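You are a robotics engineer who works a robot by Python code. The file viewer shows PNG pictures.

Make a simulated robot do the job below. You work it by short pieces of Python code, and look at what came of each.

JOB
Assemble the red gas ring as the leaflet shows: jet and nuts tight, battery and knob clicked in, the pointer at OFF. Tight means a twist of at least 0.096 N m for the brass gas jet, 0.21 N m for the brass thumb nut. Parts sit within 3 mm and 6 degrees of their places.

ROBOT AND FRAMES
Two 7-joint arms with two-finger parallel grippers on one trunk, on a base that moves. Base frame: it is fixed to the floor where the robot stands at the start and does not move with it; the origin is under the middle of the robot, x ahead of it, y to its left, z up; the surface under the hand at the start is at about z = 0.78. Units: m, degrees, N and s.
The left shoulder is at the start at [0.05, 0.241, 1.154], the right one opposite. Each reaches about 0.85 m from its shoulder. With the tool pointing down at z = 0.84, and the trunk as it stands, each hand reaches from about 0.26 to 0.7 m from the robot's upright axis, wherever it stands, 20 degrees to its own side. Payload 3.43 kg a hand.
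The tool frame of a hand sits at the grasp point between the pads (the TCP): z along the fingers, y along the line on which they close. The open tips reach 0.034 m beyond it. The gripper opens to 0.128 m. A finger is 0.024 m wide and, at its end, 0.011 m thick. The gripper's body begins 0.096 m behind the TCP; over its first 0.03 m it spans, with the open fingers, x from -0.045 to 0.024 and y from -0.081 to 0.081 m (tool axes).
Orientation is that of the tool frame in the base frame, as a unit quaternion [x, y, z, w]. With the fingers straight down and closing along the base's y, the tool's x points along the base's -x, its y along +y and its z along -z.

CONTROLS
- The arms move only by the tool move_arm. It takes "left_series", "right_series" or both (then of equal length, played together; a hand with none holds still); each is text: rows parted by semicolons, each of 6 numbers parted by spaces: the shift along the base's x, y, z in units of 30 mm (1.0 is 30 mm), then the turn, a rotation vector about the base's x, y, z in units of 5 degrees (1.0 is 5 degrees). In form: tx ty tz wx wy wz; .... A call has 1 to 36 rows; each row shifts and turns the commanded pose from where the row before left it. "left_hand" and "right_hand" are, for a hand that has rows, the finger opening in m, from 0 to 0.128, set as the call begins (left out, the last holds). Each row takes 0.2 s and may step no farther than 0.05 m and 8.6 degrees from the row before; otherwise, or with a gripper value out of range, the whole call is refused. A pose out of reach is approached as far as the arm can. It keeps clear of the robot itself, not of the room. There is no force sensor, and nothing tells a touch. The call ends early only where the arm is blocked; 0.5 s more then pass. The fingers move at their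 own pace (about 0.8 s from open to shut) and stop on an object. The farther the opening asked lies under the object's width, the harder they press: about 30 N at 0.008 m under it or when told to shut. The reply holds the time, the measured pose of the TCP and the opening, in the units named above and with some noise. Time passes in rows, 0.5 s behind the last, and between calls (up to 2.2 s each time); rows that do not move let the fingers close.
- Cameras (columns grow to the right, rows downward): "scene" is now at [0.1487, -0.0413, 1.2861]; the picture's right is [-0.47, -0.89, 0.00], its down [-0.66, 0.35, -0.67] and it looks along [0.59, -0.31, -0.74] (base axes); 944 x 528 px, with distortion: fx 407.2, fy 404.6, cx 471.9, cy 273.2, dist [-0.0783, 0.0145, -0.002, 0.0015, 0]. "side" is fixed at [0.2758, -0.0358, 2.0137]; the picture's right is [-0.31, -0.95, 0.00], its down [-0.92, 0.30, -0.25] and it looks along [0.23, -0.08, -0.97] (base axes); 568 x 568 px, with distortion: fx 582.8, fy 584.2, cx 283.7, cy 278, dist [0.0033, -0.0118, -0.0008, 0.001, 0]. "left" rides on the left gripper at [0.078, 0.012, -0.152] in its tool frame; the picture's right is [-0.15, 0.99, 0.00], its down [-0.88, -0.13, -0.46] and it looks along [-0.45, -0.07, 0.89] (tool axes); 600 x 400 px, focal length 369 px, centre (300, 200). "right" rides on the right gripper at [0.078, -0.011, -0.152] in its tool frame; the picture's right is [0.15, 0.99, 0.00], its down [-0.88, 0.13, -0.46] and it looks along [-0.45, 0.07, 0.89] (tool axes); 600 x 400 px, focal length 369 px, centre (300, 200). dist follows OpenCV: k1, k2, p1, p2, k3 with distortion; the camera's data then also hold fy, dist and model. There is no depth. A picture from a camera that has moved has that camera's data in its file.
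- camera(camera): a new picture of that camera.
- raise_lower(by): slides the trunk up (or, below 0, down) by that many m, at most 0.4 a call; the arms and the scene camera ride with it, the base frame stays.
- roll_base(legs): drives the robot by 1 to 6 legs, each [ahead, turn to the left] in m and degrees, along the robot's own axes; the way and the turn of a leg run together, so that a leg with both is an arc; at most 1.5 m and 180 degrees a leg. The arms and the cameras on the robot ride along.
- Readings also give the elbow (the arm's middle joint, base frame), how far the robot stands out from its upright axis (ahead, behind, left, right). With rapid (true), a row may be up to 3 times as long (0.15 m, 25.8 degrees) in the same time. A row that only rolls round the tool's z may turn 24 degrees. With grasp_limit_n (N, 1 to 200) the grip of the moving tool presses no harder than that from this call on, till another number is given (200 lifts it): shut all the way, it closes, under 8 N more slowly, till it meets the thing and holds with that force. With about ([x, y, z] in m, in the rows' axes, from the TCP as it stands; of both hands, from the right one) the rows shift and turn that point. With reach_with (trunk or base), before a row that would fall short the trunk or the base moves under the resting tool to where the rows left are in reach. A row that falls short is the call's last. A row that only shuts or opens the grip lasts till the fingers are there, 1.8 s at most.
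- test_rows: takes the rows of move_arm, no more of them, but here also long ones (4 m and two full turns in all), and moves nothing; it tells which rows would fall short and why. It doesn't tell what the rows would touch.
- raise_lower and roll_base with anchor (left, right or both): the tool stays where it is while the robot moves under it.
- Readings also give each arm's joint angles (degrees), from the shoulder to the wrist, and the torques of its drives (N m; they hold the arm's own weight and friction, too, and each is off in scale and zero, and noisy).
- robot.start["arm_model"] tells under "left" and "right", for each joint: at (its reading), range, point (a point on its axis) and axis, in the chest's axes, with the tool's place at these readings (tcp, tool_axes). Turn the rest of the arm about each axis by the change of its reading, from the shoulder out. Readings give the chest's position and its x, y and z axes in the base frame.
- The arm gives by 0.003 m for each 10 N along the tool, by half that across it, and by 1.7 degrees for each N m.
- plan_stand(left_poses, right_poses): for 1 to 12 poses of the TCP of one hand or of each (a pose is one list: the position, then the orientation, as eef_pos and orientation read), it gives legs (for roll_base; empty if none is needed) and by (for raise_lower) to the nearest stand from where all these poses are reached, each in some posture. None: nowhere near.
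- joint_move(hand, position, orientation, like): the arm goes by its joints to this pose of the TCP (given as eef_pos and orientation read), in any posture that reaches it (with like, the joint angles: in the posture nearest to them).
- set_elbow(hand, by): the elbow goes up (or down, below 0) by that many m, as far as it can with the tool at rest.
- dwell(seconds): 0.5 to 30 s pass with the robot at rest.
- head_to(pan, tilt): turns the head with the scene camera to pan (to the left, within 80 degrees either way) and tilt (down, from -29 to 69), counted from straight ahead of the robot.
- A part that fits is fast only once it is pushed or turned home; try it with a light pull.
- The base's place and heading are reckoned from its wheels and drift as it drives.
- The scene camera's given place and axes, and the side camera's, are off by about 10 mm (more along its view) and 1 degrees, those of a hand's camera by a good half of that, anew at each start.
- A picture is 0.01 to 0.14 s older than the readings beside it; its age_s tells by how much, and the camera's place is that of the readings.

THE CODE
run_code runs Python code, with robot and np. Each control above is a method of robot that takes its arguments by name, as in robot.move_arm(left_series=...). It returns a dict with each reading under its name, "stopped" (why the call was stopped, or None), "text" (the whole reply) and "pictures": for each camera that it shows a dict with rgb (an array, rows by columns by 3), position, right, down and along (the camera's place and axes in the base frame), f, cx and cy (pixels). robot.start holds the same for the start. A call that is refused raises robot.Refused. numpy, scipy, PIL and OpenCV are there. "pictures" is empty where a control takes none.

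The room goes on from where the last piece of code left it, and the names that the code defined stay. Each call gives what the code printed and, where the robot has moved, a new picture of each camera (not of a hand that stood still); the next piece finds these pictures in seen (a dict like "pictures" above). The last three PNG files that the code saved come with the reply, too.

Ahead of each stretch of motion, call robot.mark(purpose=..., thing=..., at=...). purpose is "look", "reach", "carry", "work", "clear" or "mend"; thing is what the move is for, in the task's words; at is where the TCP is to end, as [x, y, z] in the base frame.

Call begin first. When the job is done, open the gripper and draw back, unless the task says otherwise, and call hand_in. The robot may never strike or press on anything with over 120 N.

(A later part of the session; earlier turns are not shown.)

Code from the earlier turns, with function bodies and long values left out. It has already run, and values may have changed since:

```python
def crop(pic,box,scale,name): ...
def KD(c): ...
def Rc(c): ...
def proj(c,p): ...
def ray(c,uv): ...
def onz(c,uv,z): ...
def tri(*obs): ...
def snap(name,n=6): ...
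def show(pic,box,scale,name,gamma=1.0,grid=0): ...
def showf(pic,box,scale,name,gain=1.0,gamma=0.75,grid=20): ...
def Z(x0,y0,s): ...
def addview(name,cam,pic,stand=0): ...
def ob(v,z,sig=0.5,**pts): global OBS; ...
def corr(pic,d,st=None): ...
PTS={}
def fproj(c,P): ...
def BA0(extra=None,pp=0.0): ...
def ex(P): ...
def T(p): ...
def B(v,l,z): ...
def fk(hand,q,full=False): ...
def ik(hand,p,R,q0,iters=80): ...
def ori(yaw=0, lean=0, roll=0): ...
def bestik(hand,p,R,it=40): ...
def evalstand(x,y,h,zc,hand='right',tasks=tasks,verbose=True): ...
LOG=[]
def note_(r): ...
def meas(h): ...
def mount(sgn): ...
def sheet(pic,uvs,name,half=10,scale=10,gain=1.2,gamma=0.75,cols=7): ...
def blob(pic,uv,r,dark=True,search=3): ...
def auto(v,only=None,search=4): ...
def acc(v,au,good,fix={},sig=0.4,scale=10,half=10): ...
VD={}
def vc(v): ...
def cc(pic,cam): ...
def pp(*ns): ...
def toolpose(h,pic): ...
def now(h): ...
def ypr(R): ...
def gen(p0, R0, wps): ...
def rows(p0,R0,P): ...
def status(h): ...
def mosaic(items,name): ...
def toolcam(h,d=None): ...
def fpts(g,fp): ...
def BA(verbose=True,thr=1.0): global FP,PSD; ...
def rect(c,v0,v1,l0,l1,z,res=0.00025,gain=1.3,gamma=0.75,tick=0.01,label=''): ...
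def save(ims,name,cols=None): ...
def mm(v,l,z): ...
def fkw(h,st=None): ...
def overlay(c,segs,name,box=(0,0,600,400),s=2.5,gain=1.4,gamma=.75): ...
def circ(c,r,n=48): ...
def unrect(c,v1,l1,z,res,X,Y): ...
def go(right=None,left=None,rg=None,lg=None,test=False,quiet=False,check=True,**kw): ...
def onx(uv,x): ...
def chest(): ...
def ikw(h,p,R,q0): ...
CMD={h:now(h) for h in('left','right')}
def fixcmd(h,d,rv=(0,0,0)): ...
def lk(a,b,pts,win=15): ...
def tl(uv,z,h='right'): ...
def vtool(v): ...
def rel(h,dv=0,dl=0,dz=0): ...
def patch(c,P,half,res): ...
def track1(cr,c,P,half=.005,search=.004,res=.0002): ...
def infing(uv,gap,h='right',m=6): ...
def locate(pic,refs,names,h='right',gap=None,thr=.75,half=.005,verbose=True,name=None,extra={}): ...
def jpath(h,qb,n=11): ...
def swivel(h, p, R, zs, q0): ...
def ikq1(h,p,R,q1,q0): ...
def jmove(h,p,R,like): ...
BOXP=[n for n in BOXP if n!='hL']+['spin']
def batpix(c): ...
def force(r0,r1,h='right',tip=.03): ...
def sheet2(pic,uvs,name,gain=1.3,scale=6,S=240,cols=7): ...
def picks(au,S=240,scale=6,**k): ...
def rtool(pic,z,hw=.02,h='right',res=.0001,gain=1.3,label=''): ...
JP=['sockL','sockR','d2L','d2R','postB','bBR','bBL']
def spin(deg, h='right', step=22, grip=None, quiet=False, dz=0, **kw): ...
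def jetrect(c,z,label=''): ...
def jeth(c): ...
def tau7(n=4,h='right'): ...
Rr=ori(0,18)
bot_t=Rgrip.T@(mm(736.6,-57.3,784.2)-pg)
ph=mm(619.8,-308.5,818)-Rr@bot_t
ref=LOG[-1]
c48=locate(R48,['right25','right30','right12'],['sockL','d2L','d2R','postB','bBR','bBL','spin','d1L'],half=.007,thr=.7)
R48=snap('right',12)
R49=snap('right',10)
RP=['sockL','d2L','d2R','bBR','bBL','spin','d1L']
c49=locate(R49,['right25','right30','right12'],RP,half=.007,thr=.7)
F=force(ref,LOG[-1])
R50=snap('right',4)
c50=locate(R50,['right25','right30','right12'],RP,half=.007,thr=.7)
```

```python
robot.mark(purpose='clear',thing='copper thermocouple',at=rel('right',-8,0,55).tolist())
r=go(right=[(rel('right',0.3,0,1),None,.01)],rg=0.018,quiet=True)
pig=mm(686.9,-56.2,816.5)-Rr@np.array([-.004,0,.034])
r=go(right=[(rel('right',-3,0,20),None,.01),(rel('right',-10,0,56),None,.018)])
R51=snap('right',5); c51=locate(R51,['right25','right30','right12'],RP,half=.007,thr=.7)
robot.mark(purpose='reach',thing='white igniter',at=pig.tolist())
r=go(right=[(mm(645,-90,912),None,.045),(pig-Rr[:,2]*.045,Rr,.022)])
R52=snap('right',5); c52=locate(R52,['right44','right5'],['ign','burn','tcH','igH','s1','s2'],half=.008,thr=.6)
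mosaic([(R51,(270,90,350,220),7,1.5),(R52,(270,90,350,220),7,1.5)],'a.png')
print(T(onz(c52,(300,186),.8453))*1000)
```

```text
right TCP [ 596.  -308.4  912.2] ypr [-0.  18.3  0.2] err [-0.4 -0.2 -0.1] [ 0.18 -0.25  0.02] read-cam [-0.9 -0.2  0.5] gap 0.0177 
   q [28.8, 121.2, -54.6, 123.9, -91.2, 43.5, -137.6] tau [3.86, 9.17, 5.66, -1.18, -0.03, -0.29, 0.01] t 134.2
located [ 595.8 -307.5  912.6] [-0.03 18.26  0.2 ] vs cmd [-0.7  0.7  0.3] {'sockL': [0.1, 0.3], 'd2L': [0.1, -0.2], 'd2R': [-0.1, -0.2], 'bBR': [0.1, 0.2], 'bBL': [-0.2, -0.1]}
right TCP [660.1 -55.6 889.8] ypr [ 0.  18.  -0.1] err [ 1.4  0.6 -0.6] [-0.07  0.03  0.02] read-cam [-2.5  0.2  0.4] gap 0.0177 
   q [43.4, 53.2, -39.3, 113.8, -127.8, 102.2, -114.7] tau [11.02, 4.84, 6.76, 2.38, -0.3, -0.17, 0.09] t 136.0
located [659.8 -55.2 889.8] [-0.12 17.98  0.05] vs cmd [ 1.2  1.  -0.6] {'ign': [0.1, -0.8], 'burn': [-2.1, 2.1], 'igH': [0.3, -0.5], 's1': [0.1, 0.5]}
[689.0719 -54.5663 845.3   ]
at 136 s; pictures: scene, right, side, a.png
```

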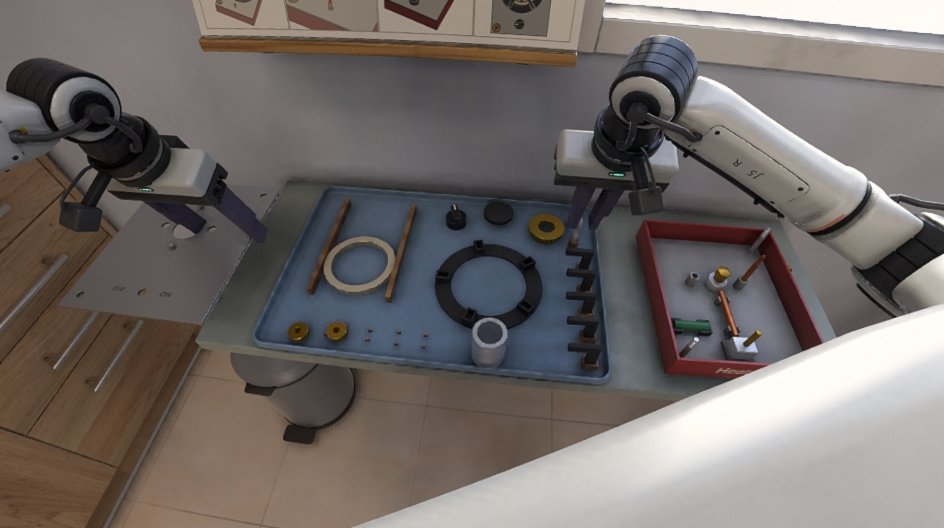

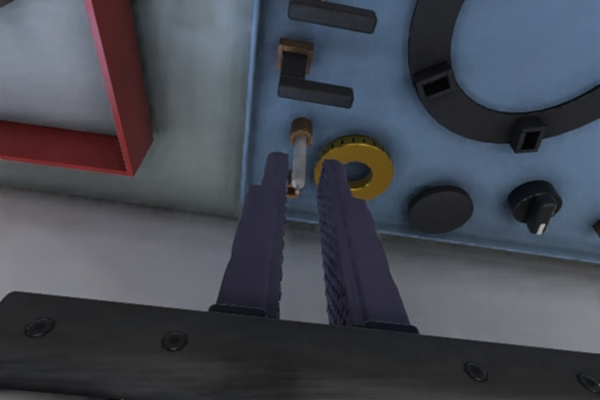

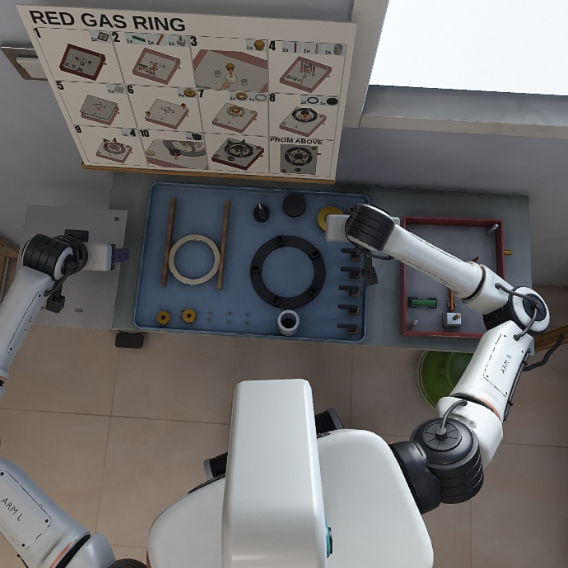

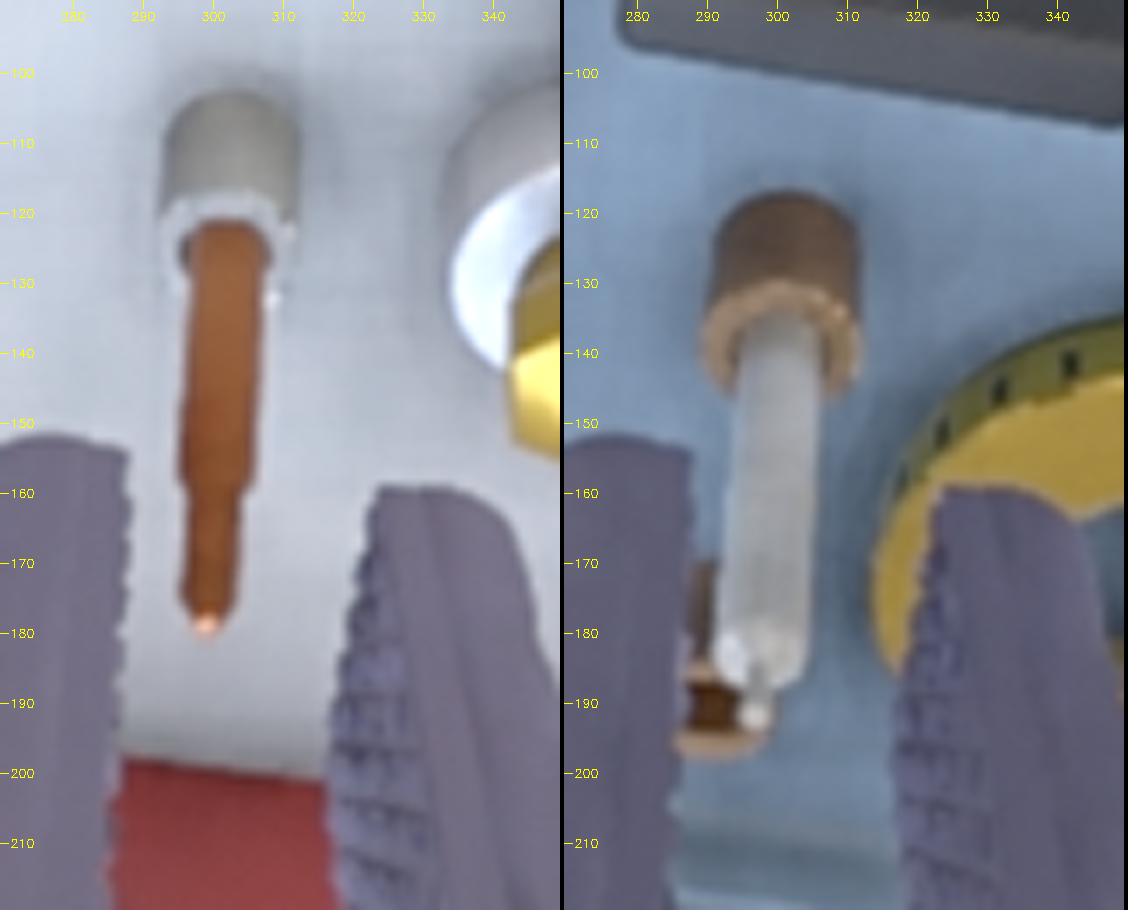

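```python
import inspect
print(CMD); print(pig, T(pig))
p=snap('right',1)
showf(p,(0,0,600,400),2,'a.png',1.0)
```

```text
{'left': (array([0.7141, 0.2062, 0.8907]), array([[-0.8757,  0.39  ,  0.2847],
       [ 0.3708,  0.9208, -0.121 ],
       [-0.3094, -0.0004, -0.9509]])), 'right': (array([ 0.5907, -0.2968,  0.8904]), array([[-0.883 ,  0.3714,  0.2869],
       [ 0.3532,  0.9285, -0.1148],
       [-0.309 ,  0.    , -0.9511]]))}
[ 0.6036 -0.302   0.8476] [ 0.6726 -0.0562  0.8476]
at 136 s; pictures: a.png
```

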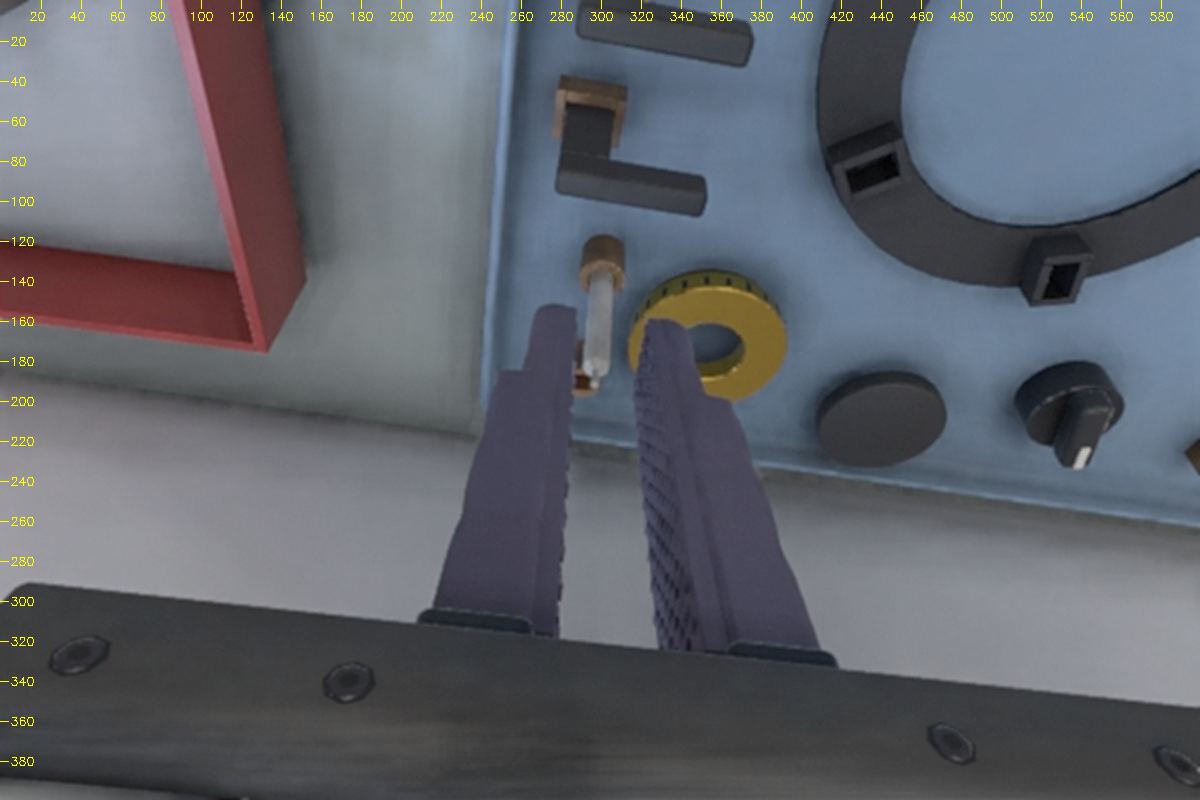

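```python
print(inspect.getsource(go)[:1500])
for n in PTS: print(n,np.round(T(PTS[n])*1000,1).tolist(),end='; ')
print()
print(BOXP,JP,RP)
s=snap('scene',3); d=snap('side',3)
showf(s,(0,0,944,528),1.9,'a.png',1.2); showf(d,(0,0,568,568),2,'b.png',1.2)
```

```text
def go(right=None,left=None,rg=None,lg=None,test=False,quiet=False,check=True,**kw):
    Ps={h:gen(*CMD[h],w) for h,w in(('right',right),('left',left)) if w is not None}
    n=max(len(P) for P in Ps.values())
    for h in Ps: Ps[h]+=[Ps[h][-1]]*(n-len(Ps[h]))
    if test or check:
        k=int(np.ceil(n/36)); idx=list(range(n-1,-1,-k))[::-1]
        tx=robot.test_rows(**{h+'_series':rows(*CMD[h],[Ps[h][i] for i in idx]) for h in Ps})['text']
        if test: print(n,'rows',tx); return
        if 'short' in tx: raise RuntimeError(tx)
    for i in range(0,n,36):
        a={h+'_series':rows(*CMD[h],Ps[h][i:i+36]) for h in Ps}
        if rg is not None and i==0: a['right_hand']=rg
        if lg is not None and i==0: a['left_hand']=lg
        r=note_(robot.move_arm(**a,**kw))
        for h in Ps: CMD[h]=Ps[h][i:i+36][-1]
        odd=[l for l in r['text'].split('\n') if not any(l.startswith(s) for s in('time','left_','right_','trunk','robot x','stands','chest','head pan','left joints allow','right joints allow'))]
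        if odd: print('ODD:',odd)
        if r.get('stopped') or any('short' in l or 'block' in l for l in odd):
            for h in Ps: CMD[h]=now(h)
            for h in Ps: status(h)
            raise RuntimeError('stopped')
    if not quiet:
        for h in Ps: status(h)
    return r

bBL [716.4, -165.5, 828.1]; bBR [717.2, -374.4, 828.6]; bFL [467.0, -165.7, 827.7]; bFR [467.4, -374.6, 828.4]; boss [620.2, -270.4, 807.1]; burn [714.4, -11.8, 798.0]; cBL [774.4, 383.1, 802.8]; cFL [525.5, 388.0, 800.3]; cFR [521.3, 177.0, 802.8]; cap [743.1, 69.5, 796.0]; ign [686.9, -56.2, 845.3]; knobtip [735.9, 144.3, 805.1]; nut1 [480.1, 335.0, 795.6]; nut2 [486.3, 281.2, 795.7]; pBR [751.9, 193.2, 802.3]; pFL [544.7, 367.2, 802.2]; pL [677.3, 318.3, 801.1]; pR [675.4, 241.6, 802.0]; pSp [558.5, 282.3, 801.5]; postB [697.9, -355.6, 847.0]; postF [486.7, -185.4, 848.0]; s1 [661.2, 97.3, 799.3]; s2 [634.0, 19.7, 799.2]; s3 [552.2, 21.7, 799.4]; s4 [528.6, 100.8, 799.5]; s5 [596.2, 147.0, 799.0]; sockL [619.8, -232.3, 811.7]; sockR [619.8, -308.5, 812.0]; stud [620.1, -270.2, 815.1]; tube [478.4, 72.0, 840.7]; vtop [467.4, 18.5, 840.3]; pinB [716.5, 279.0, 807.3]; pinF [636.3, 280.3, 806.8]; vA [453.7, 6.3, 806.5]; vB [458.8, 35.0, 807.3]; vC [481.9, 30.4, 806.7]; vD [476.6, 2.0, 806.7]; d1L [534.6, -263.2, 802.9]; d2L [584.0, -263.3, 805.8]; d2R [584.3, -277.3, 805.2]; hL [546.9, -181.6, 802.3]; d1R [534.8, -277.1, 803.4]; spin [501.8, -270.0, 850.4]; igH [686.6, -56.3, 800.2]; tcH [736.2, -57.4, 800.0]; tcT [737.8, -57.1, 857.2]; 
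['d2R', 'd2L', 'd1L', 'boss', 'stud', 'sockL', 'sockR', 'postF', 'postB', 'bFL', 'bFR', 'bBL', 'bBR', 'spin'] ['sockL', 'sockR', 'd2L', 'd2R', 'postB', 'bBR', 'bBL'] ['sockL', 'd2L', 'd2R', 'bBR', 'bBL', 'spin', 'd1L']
at 136 s; pictures: a.png, b.png
```

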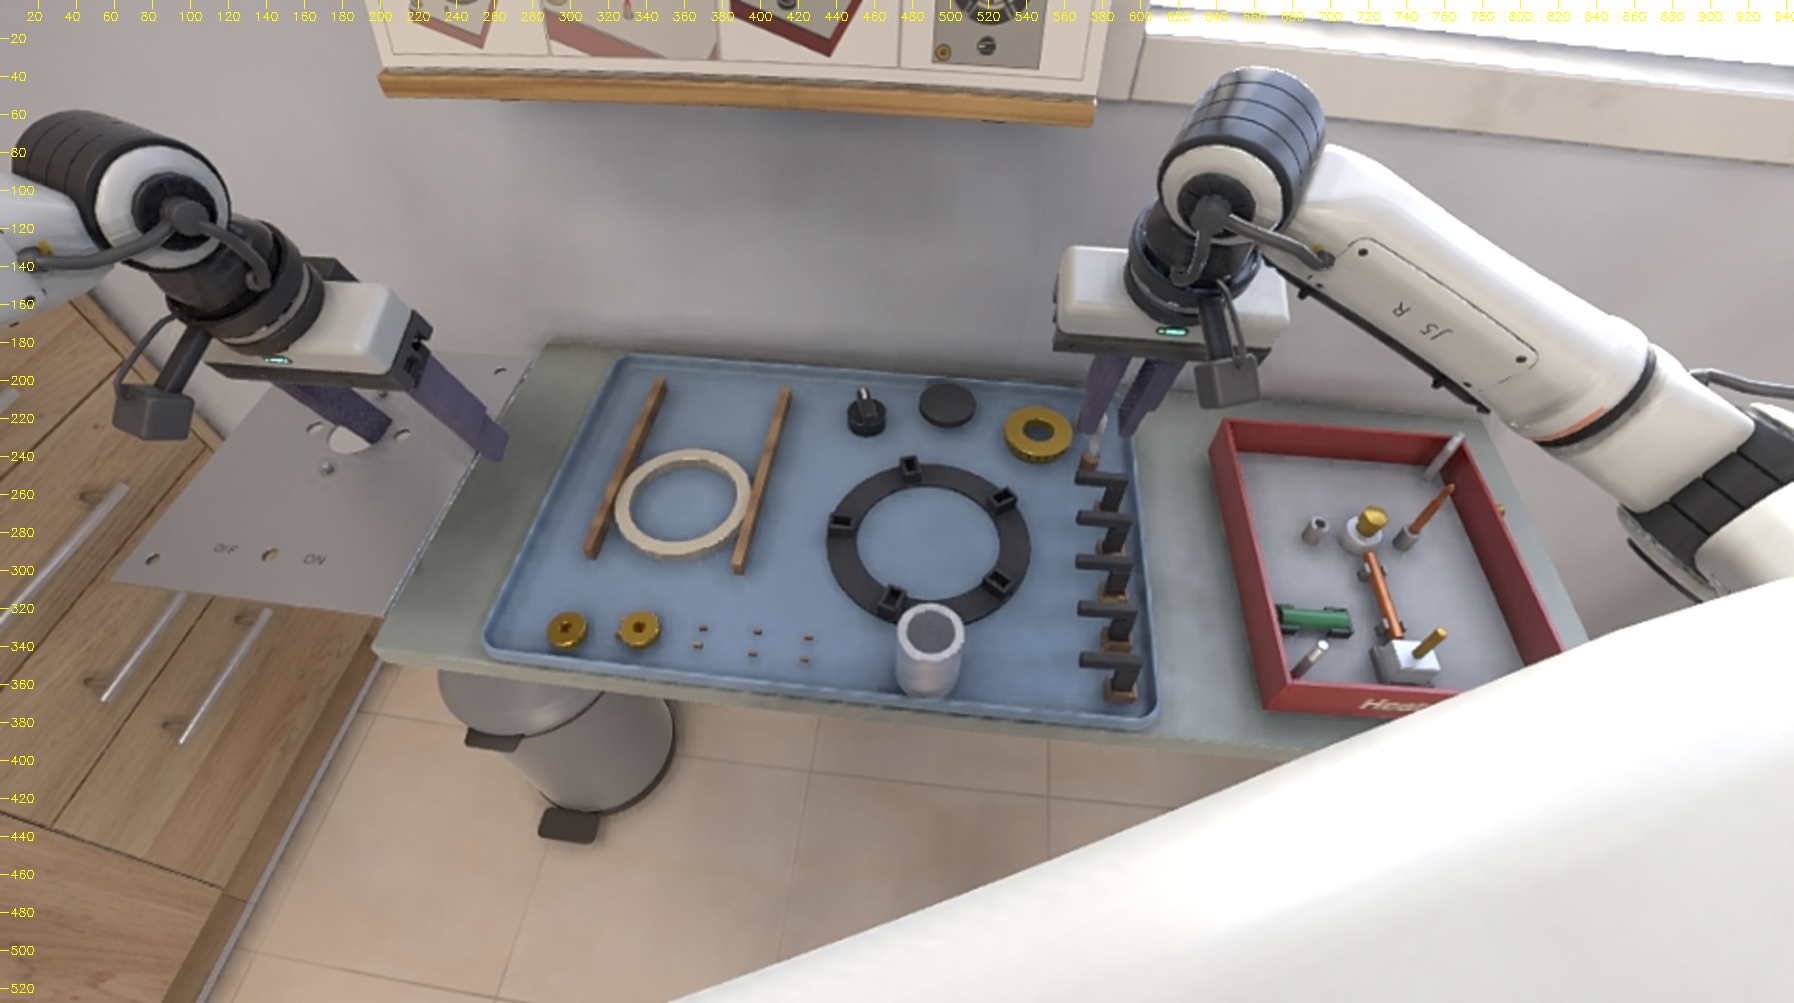

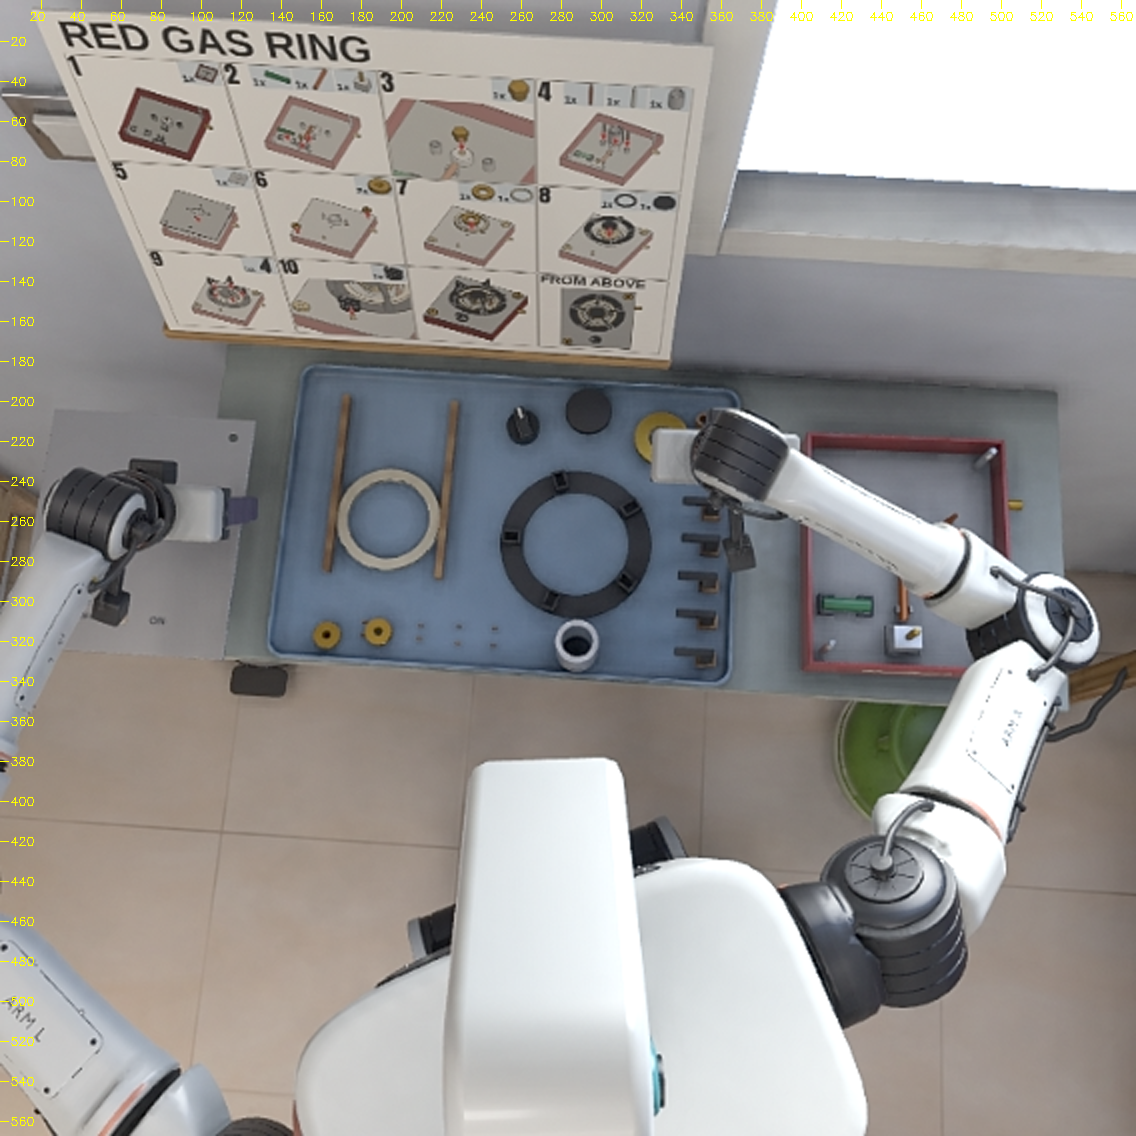

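```python
pg=pig+mm(-1,-.9,.3)
robot.mark(purpose='reach',thing='white igniter',at=pg.tolist())
go(right=[(pg,None,.015)])
pa=snap('right',3)
go(right=[('wait',1)],rg=0.0,grasp_limit_n=16)
pb=snap('right',4)
mosaic([(pa,(230,90,380,260),5,1.2),(pb,(230,90,380,260),5,1.2)],'a.png')
```

```text
right TCP [673.2 -55.3 846.6] ypr [-0.  18.   0.1] err [ 1.6  1.8 -1.3] [ 0.11 -0.01  0.  ] read-cam [-2.1 -1.2  0.2] gap 0.0177 
   q [40.1, 52.7, -41.9, 109.3, -131.5, 95.1, -116.5] tau [11.02, 4.87, 6.56, 3.04, -0.33, -0.19, 0.11] t 137.0
right TCP [673.  -55.4 846.9] ypr [-0.  18.   0.1] err [ 1.4  1.7 -1. ] [0.06 0.   0.01] read-cam [-2.1 -1.3  0.2] gap 0.0062 
   q [40.2, 52.7, -41.9, 109.3, -131.5, 95.2, -116.5] tau [11.16, 3.88, 6.48, 2.48, -0.29, -0.09, 0.04] t 138.2
at 138 s; pictures: scene, right, side, a.png
```

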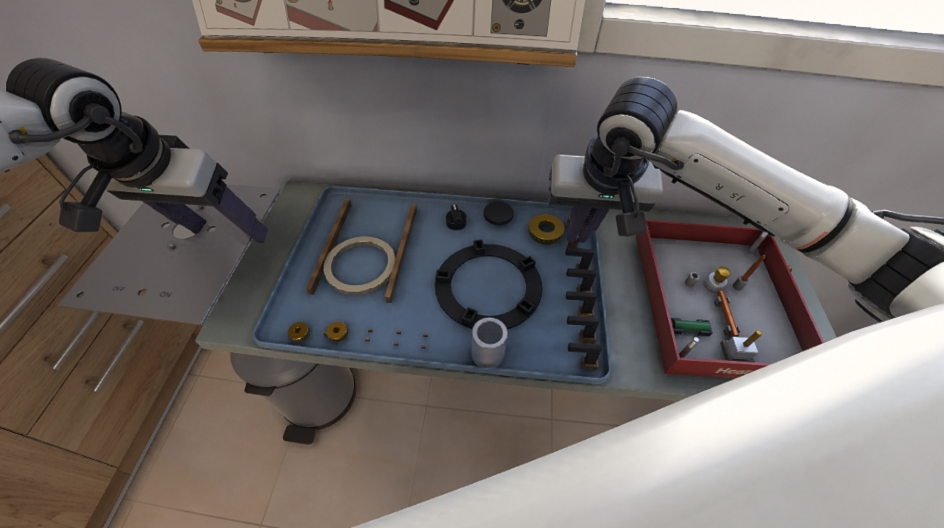

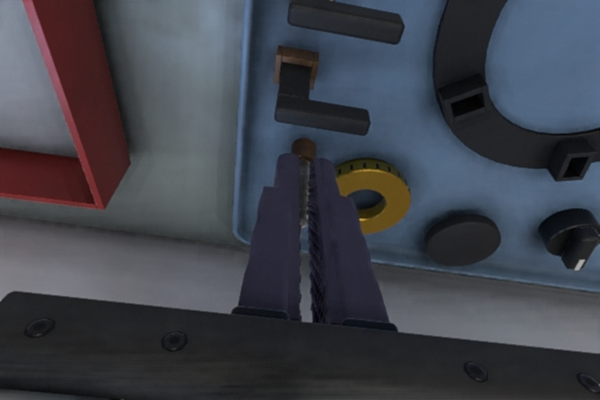

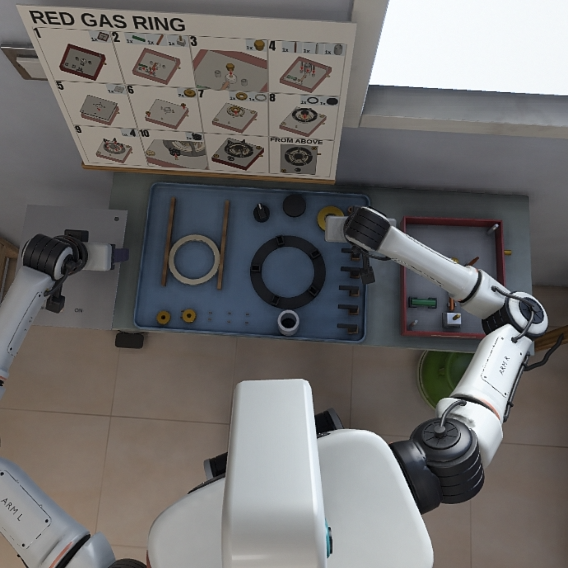

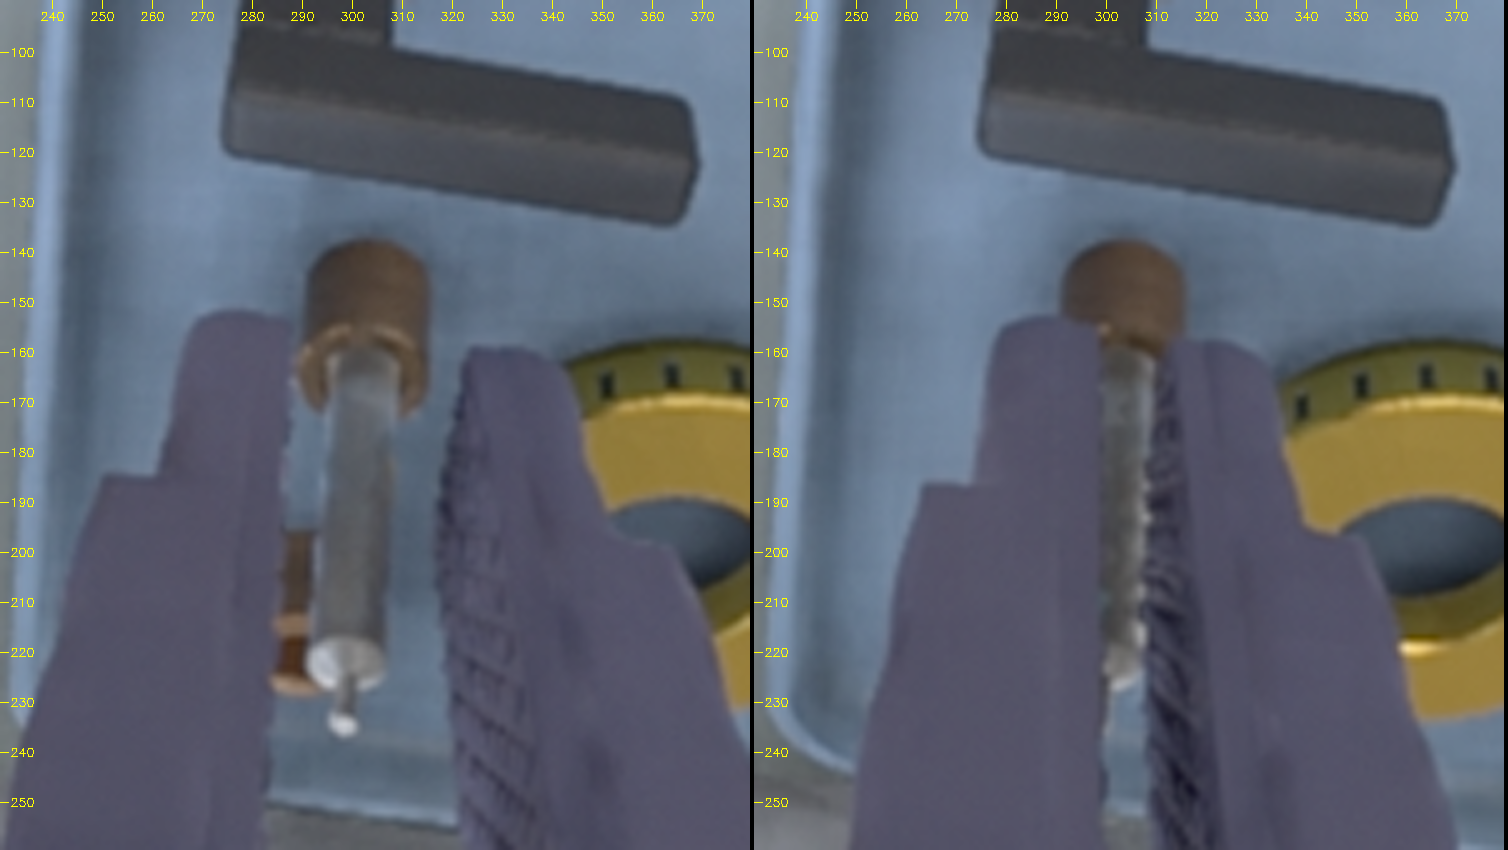

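```python
Rr=CMD['right'][1]
try:
    c=locate(pb,[v for v in VD if v.startswith('right')],['s1','s2','s3','s5','burn','cap','knobtip','bBL'])
    tp=c['tp']
except Exception as e: print(e); tp=CMD['right'][0]+mm(1,1,-.6)
rb=Rr.T@(mm(686.7,-56.3,784)-tp); print('rod bottom',rb*1000)
tgt=PTS['sockL']+mm(0,0,7)-Rr@rb
print(T(tgt)*1000)
robot.mark(purpose='carry',thing='white igniter',at=(tgt-mm(0,0,24)).tolist())
p0=CMD['right'][0]
go(right=[(p0+mm(0,0,22),None,.011),(p0+mm(-5,-8,58),None,.03),(mm(628,-170,912),None,.04),(tgt+mm(0,6,22),None,.035),(tgt,None,.015)])
pc=snap('right',4)
c=locate(pc,['right9','right12','right13','right16','right25','right30','right44'],BOXP)
showf(pc,(180,60,420,260),6,'a.png',1.3)
```

```text
located [673.1 -55.9 846.8] [ 0.11 18.    0.02] vs cmd [ 1.5  1.2 -1.1] {'s1': [0.6, -2.5], 's2': [-1.2, 1.4], 'cap': [0.1, -0.1]}
rod bottom [ 6.4773 -0.3745 63.8835]
[ 606.2433 -231.9282  881.4371]
right TCP [ 606.6 -232.3  880. ] ypr [ 0.  17.9  0. ] err [ 0.3 -0.4 -1.4] [0.01 0.07 0.05] read-cam [-2.3  0.6  1.4] gap 0.0065 
   q [19.4, 106.1, -40.3, 126.8, -106.8, 55.2, -118.1] tau [4.83, 9.66, 5.77, -0.06, -0.35, -0.18, 0.12] t 140.9
located [ 606.1 -231.5  880.8] [ 0.   17.93  0.05] vs cmd [-0.1  0.4 -0.6] {'d2R': [-0.1, -0.3], 'd2L': [0.1, -0.1], 'sockL': [0.1, 1.7], 'postB': [-0.1, -0.1]}
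at 141 s; pictures: scene, right, side, a.png
```

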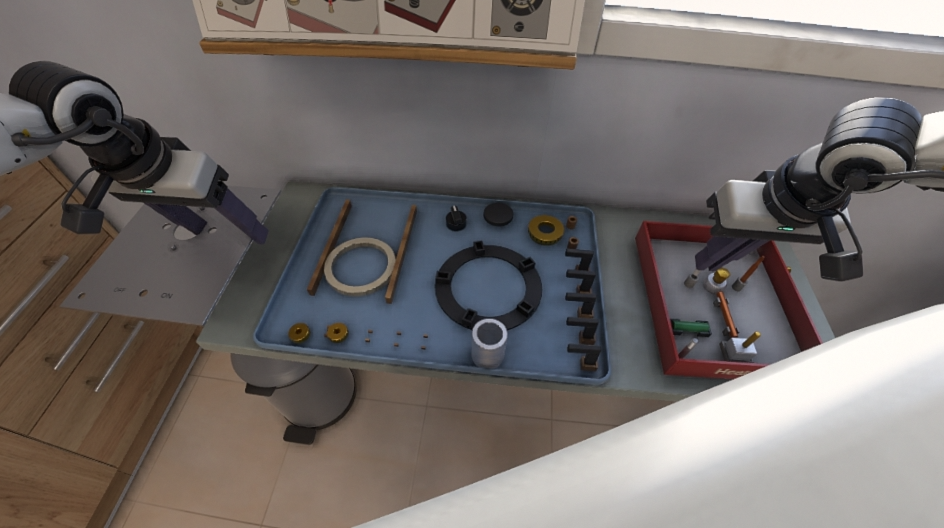

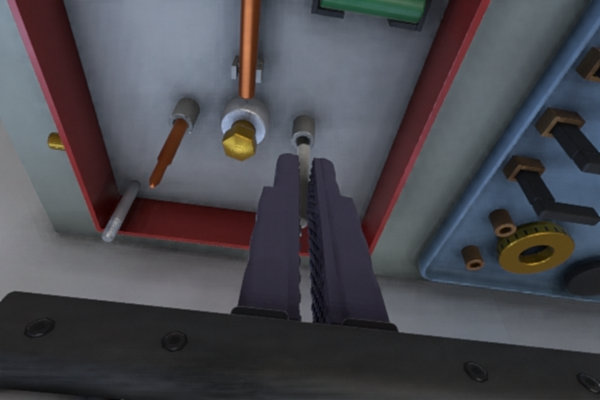

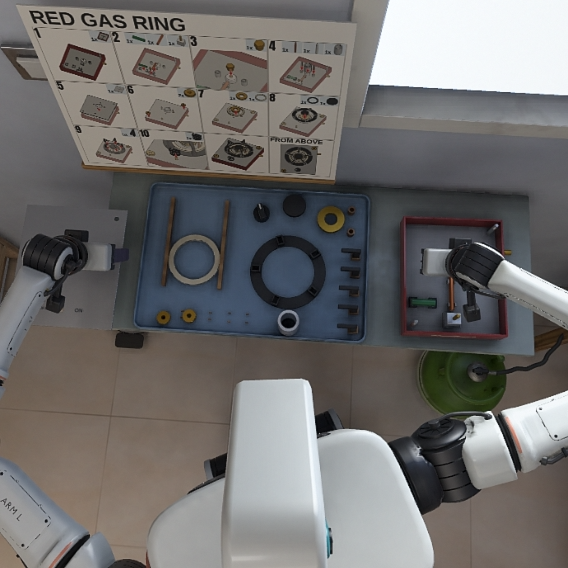

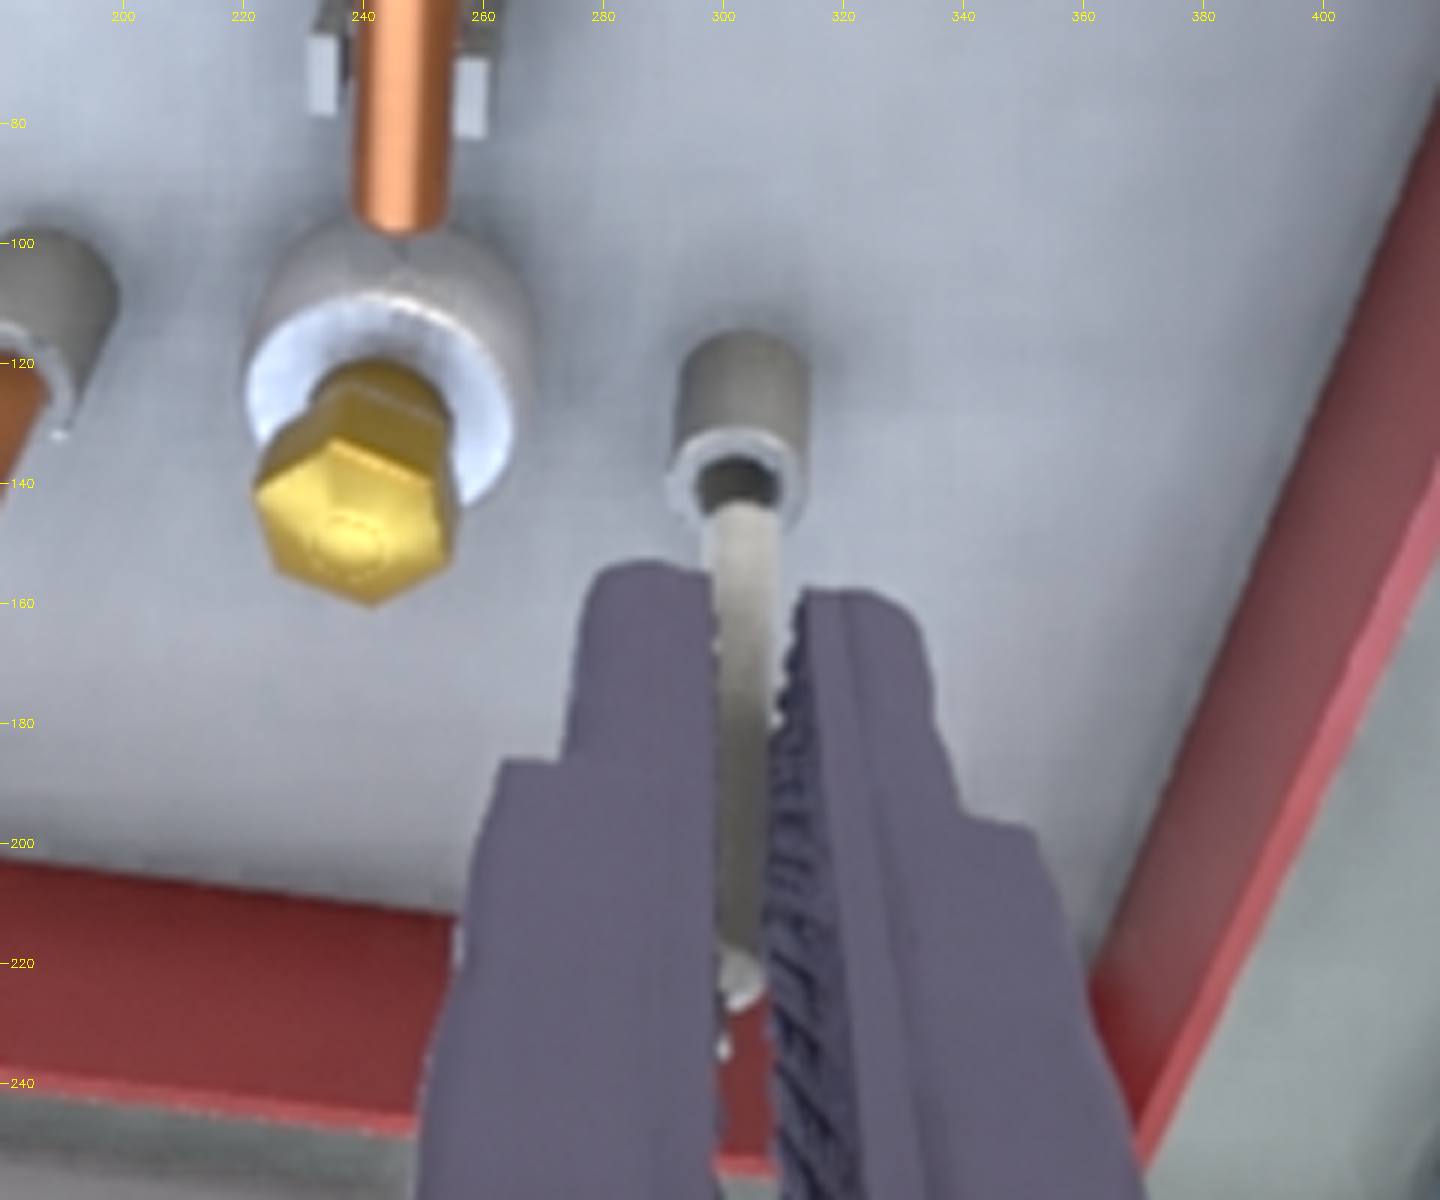

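```python
c=locate(pc,['right9','right12','right13','right16','right25','right30','right44'],[n for n in BOXP if n!='sockL'])
e=c['tp']+c['tR']@rb; print(T(e)*1000)
overlay(c,[circ(e,.0038),circ(PTS['sockL'],.0045),circ(PTS['sockL'],.0075)],'a.png',(280,110,330,170),18)
save([rect(c,.605,.635,-.247,-.217,T(e)[2],.00005,tick=.005),rect(c,.605,.635,-.247,-.217,.8117,.00005,tick=.005)],'b.png',2)
```

```text
located [ 606.2 -231.5  880.6] [ 0.02 17.94  0.03] vs cmd [-0.1  0.4 -0.9] {'d2R': [0.0, -0.1], 'd2L': [0.2, 0.1], 'postB': [-0.2, 0.0]}
[ 619.6701 -231.8682  817.7817]
at 141 s; pictures: a.png, b.png
```

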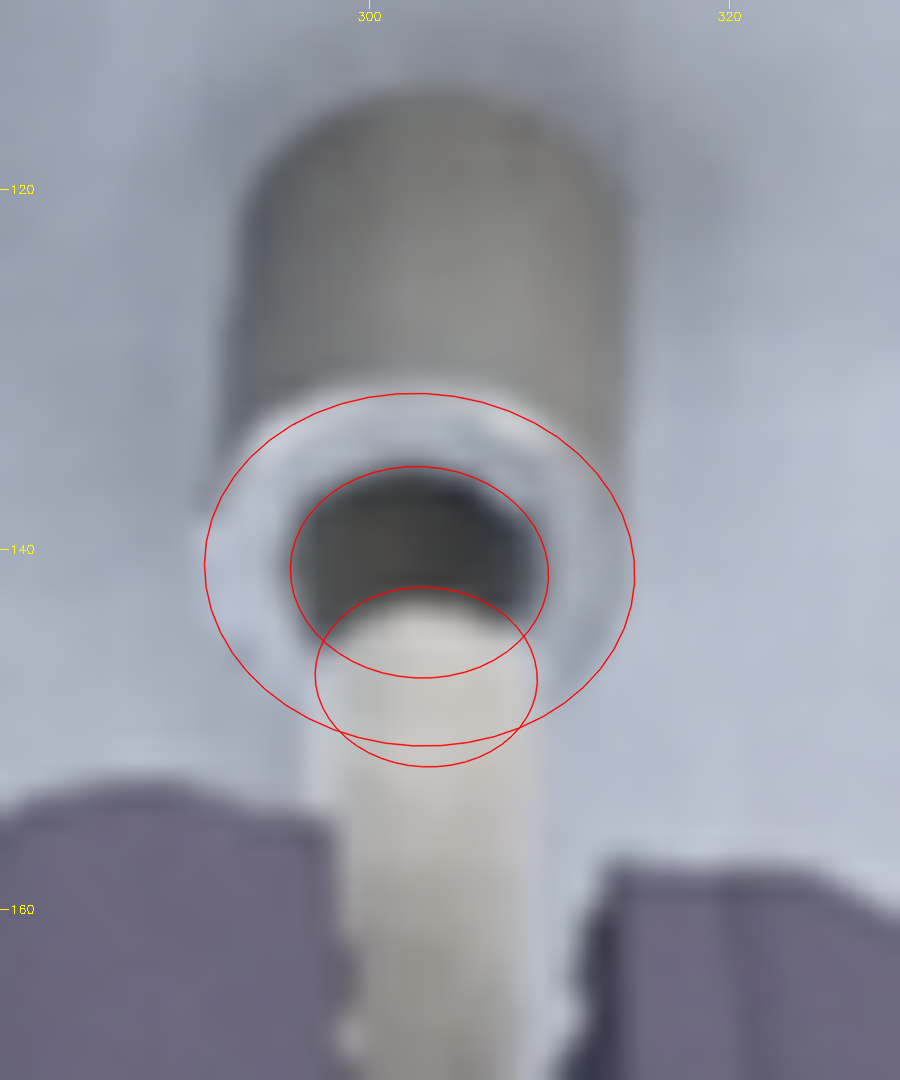

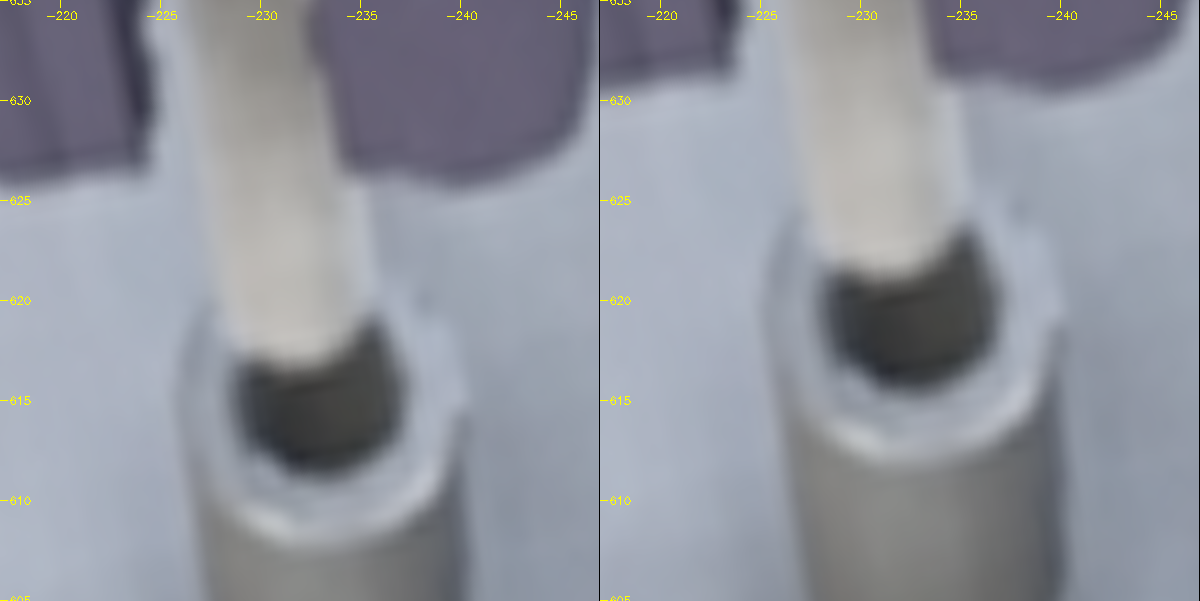

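```python
r0=LOG[-1]
go(right=[(rel('right',-.8,-.5,-4),None,.004),(rel('right',-.8,-.5,-10),None,.003)])
print(force(r0,LOG[-1]))
pd=snap('right',4)
c=locate(pd,['right9','right12','right13','right16','right25','right30','right44'],[n for n in BOXP if n!='sockL'])
showf(pd,(270,110,340,180),14,'a.png',1.3)
```

```text
right TCP [ 606.1 -231.8  871.4] ypr [-0.1 17.9  0.1] err [0.6 0.6 0. ] [ 0.05  0.12 -0.13] read-cam [-1.1 -0.  -0.9] gap 0.0065 
   q [18.6, 105.0, -41.1, 126.5, -108.9, 54.6, -117.1] tau [4.9, 8.54, 6.26, -0.01, -0.41, -0.21, 0.09] t 142.2
[-1.  -1.   1.3]
located [ 605.5 -232.1  870.5] [-0.15 17.85  0.06] vs cmd [ 0.1  0.3 -0.9] {'d2R': [-0.1, -0.1], 'd2L': [0.1, 0.1], 'postB': [0.1, -0.1]}
at 142 s; pictures: scene, right, side, a.png
```

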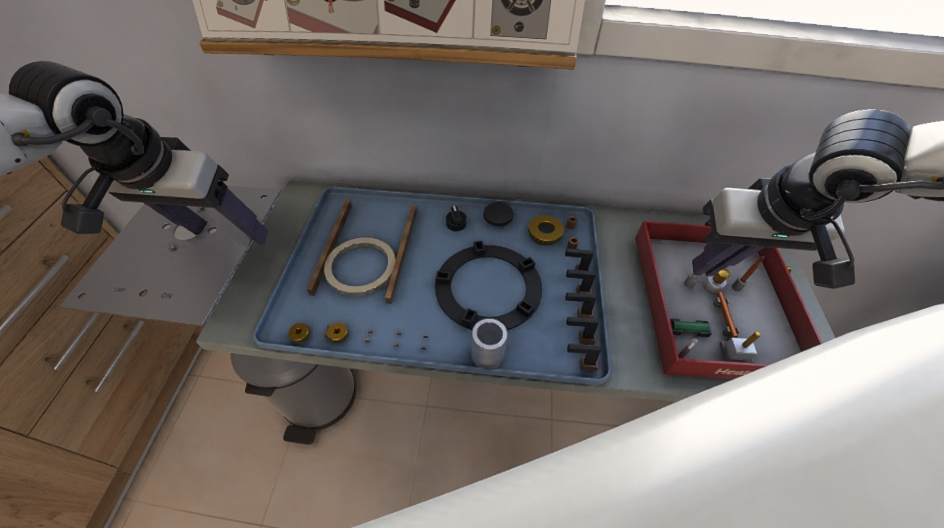

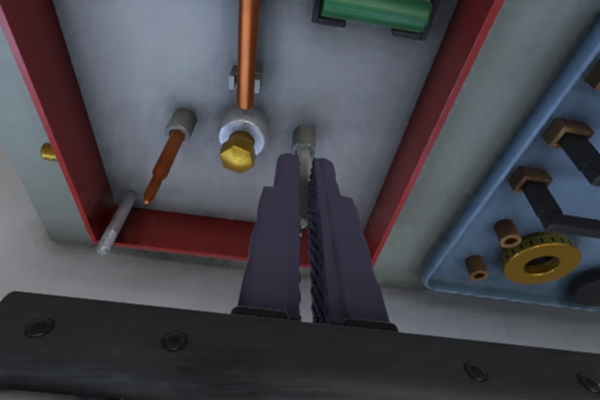

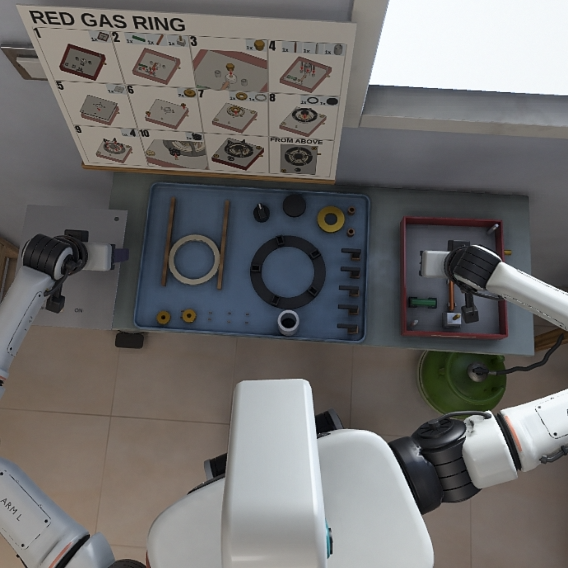

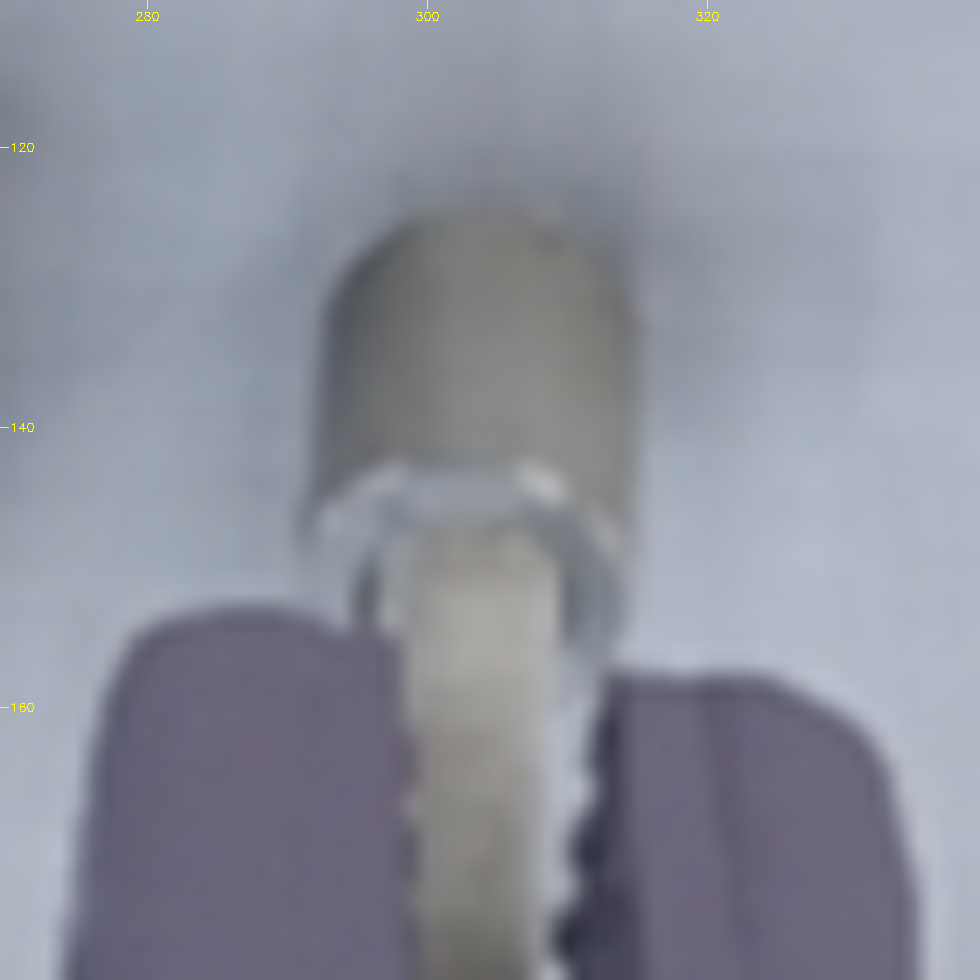

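```python
r0=LOG[-1]
go(right=[(rel('right',0.2,0,-14),None,.005)])
print(force(r0,LOG[-1]))
pe=snap('right',3)
c=locate(pe,['right9','right12','right13','right16','right25','right30','right44'],[n for n in BOXP if n!='sockL'])
print(T(c['tp']+c['tR']@rb)*1000)
mosaic([(pd,(260,110,350,250),7,1.3),(pe,(260,110,350,250),7,1.3)],'a.png')
Rt=ori(-90,0)
ptb=mm(478.4,72,840.7-22+34)
p0=CMD['right'][0]
path=[(p0+mm(0,0,50),None,.025),(mm(590,-195,922),ori(-12,14),.04),(mm(500,20,925),ori(-82,2),.045,8.4),(ptb+mm(0,0,42),Rt,.03)]
go(right=path,test=True)
```

```text
right TCP [ 605.8 -231.5  855.7] ypr [-0. 18. -0.] err [ 0.1  0.9 -1.8] [-0.02  0.05 -0.05] read-cam [-2.2  0.4  1.5] gap 0.0065 
   q [17.5, 103.3, -42.1, 125.8, -111.7, 53.9, -115.9] tau [5.17, 8.53, 6.25, 0.12, -0.28, -0.15, 0.06] t 143.2
[ 0.7 -0.1 -0.9]
located [ 604.9 -231.8  856.6] [-0.03 17.96 -0.05] vs cmd [-0.7  0.6 -0.8] {'d2R': [-0.0, 0.1], 'd2L': [0.0, -0.2], 'postB': [-0.0, 0.2]}
[ 618.47   -232.2786  793.8407]
16 rows every row is in reach
at 143 s; pictures: scene, right, side, a.png
```

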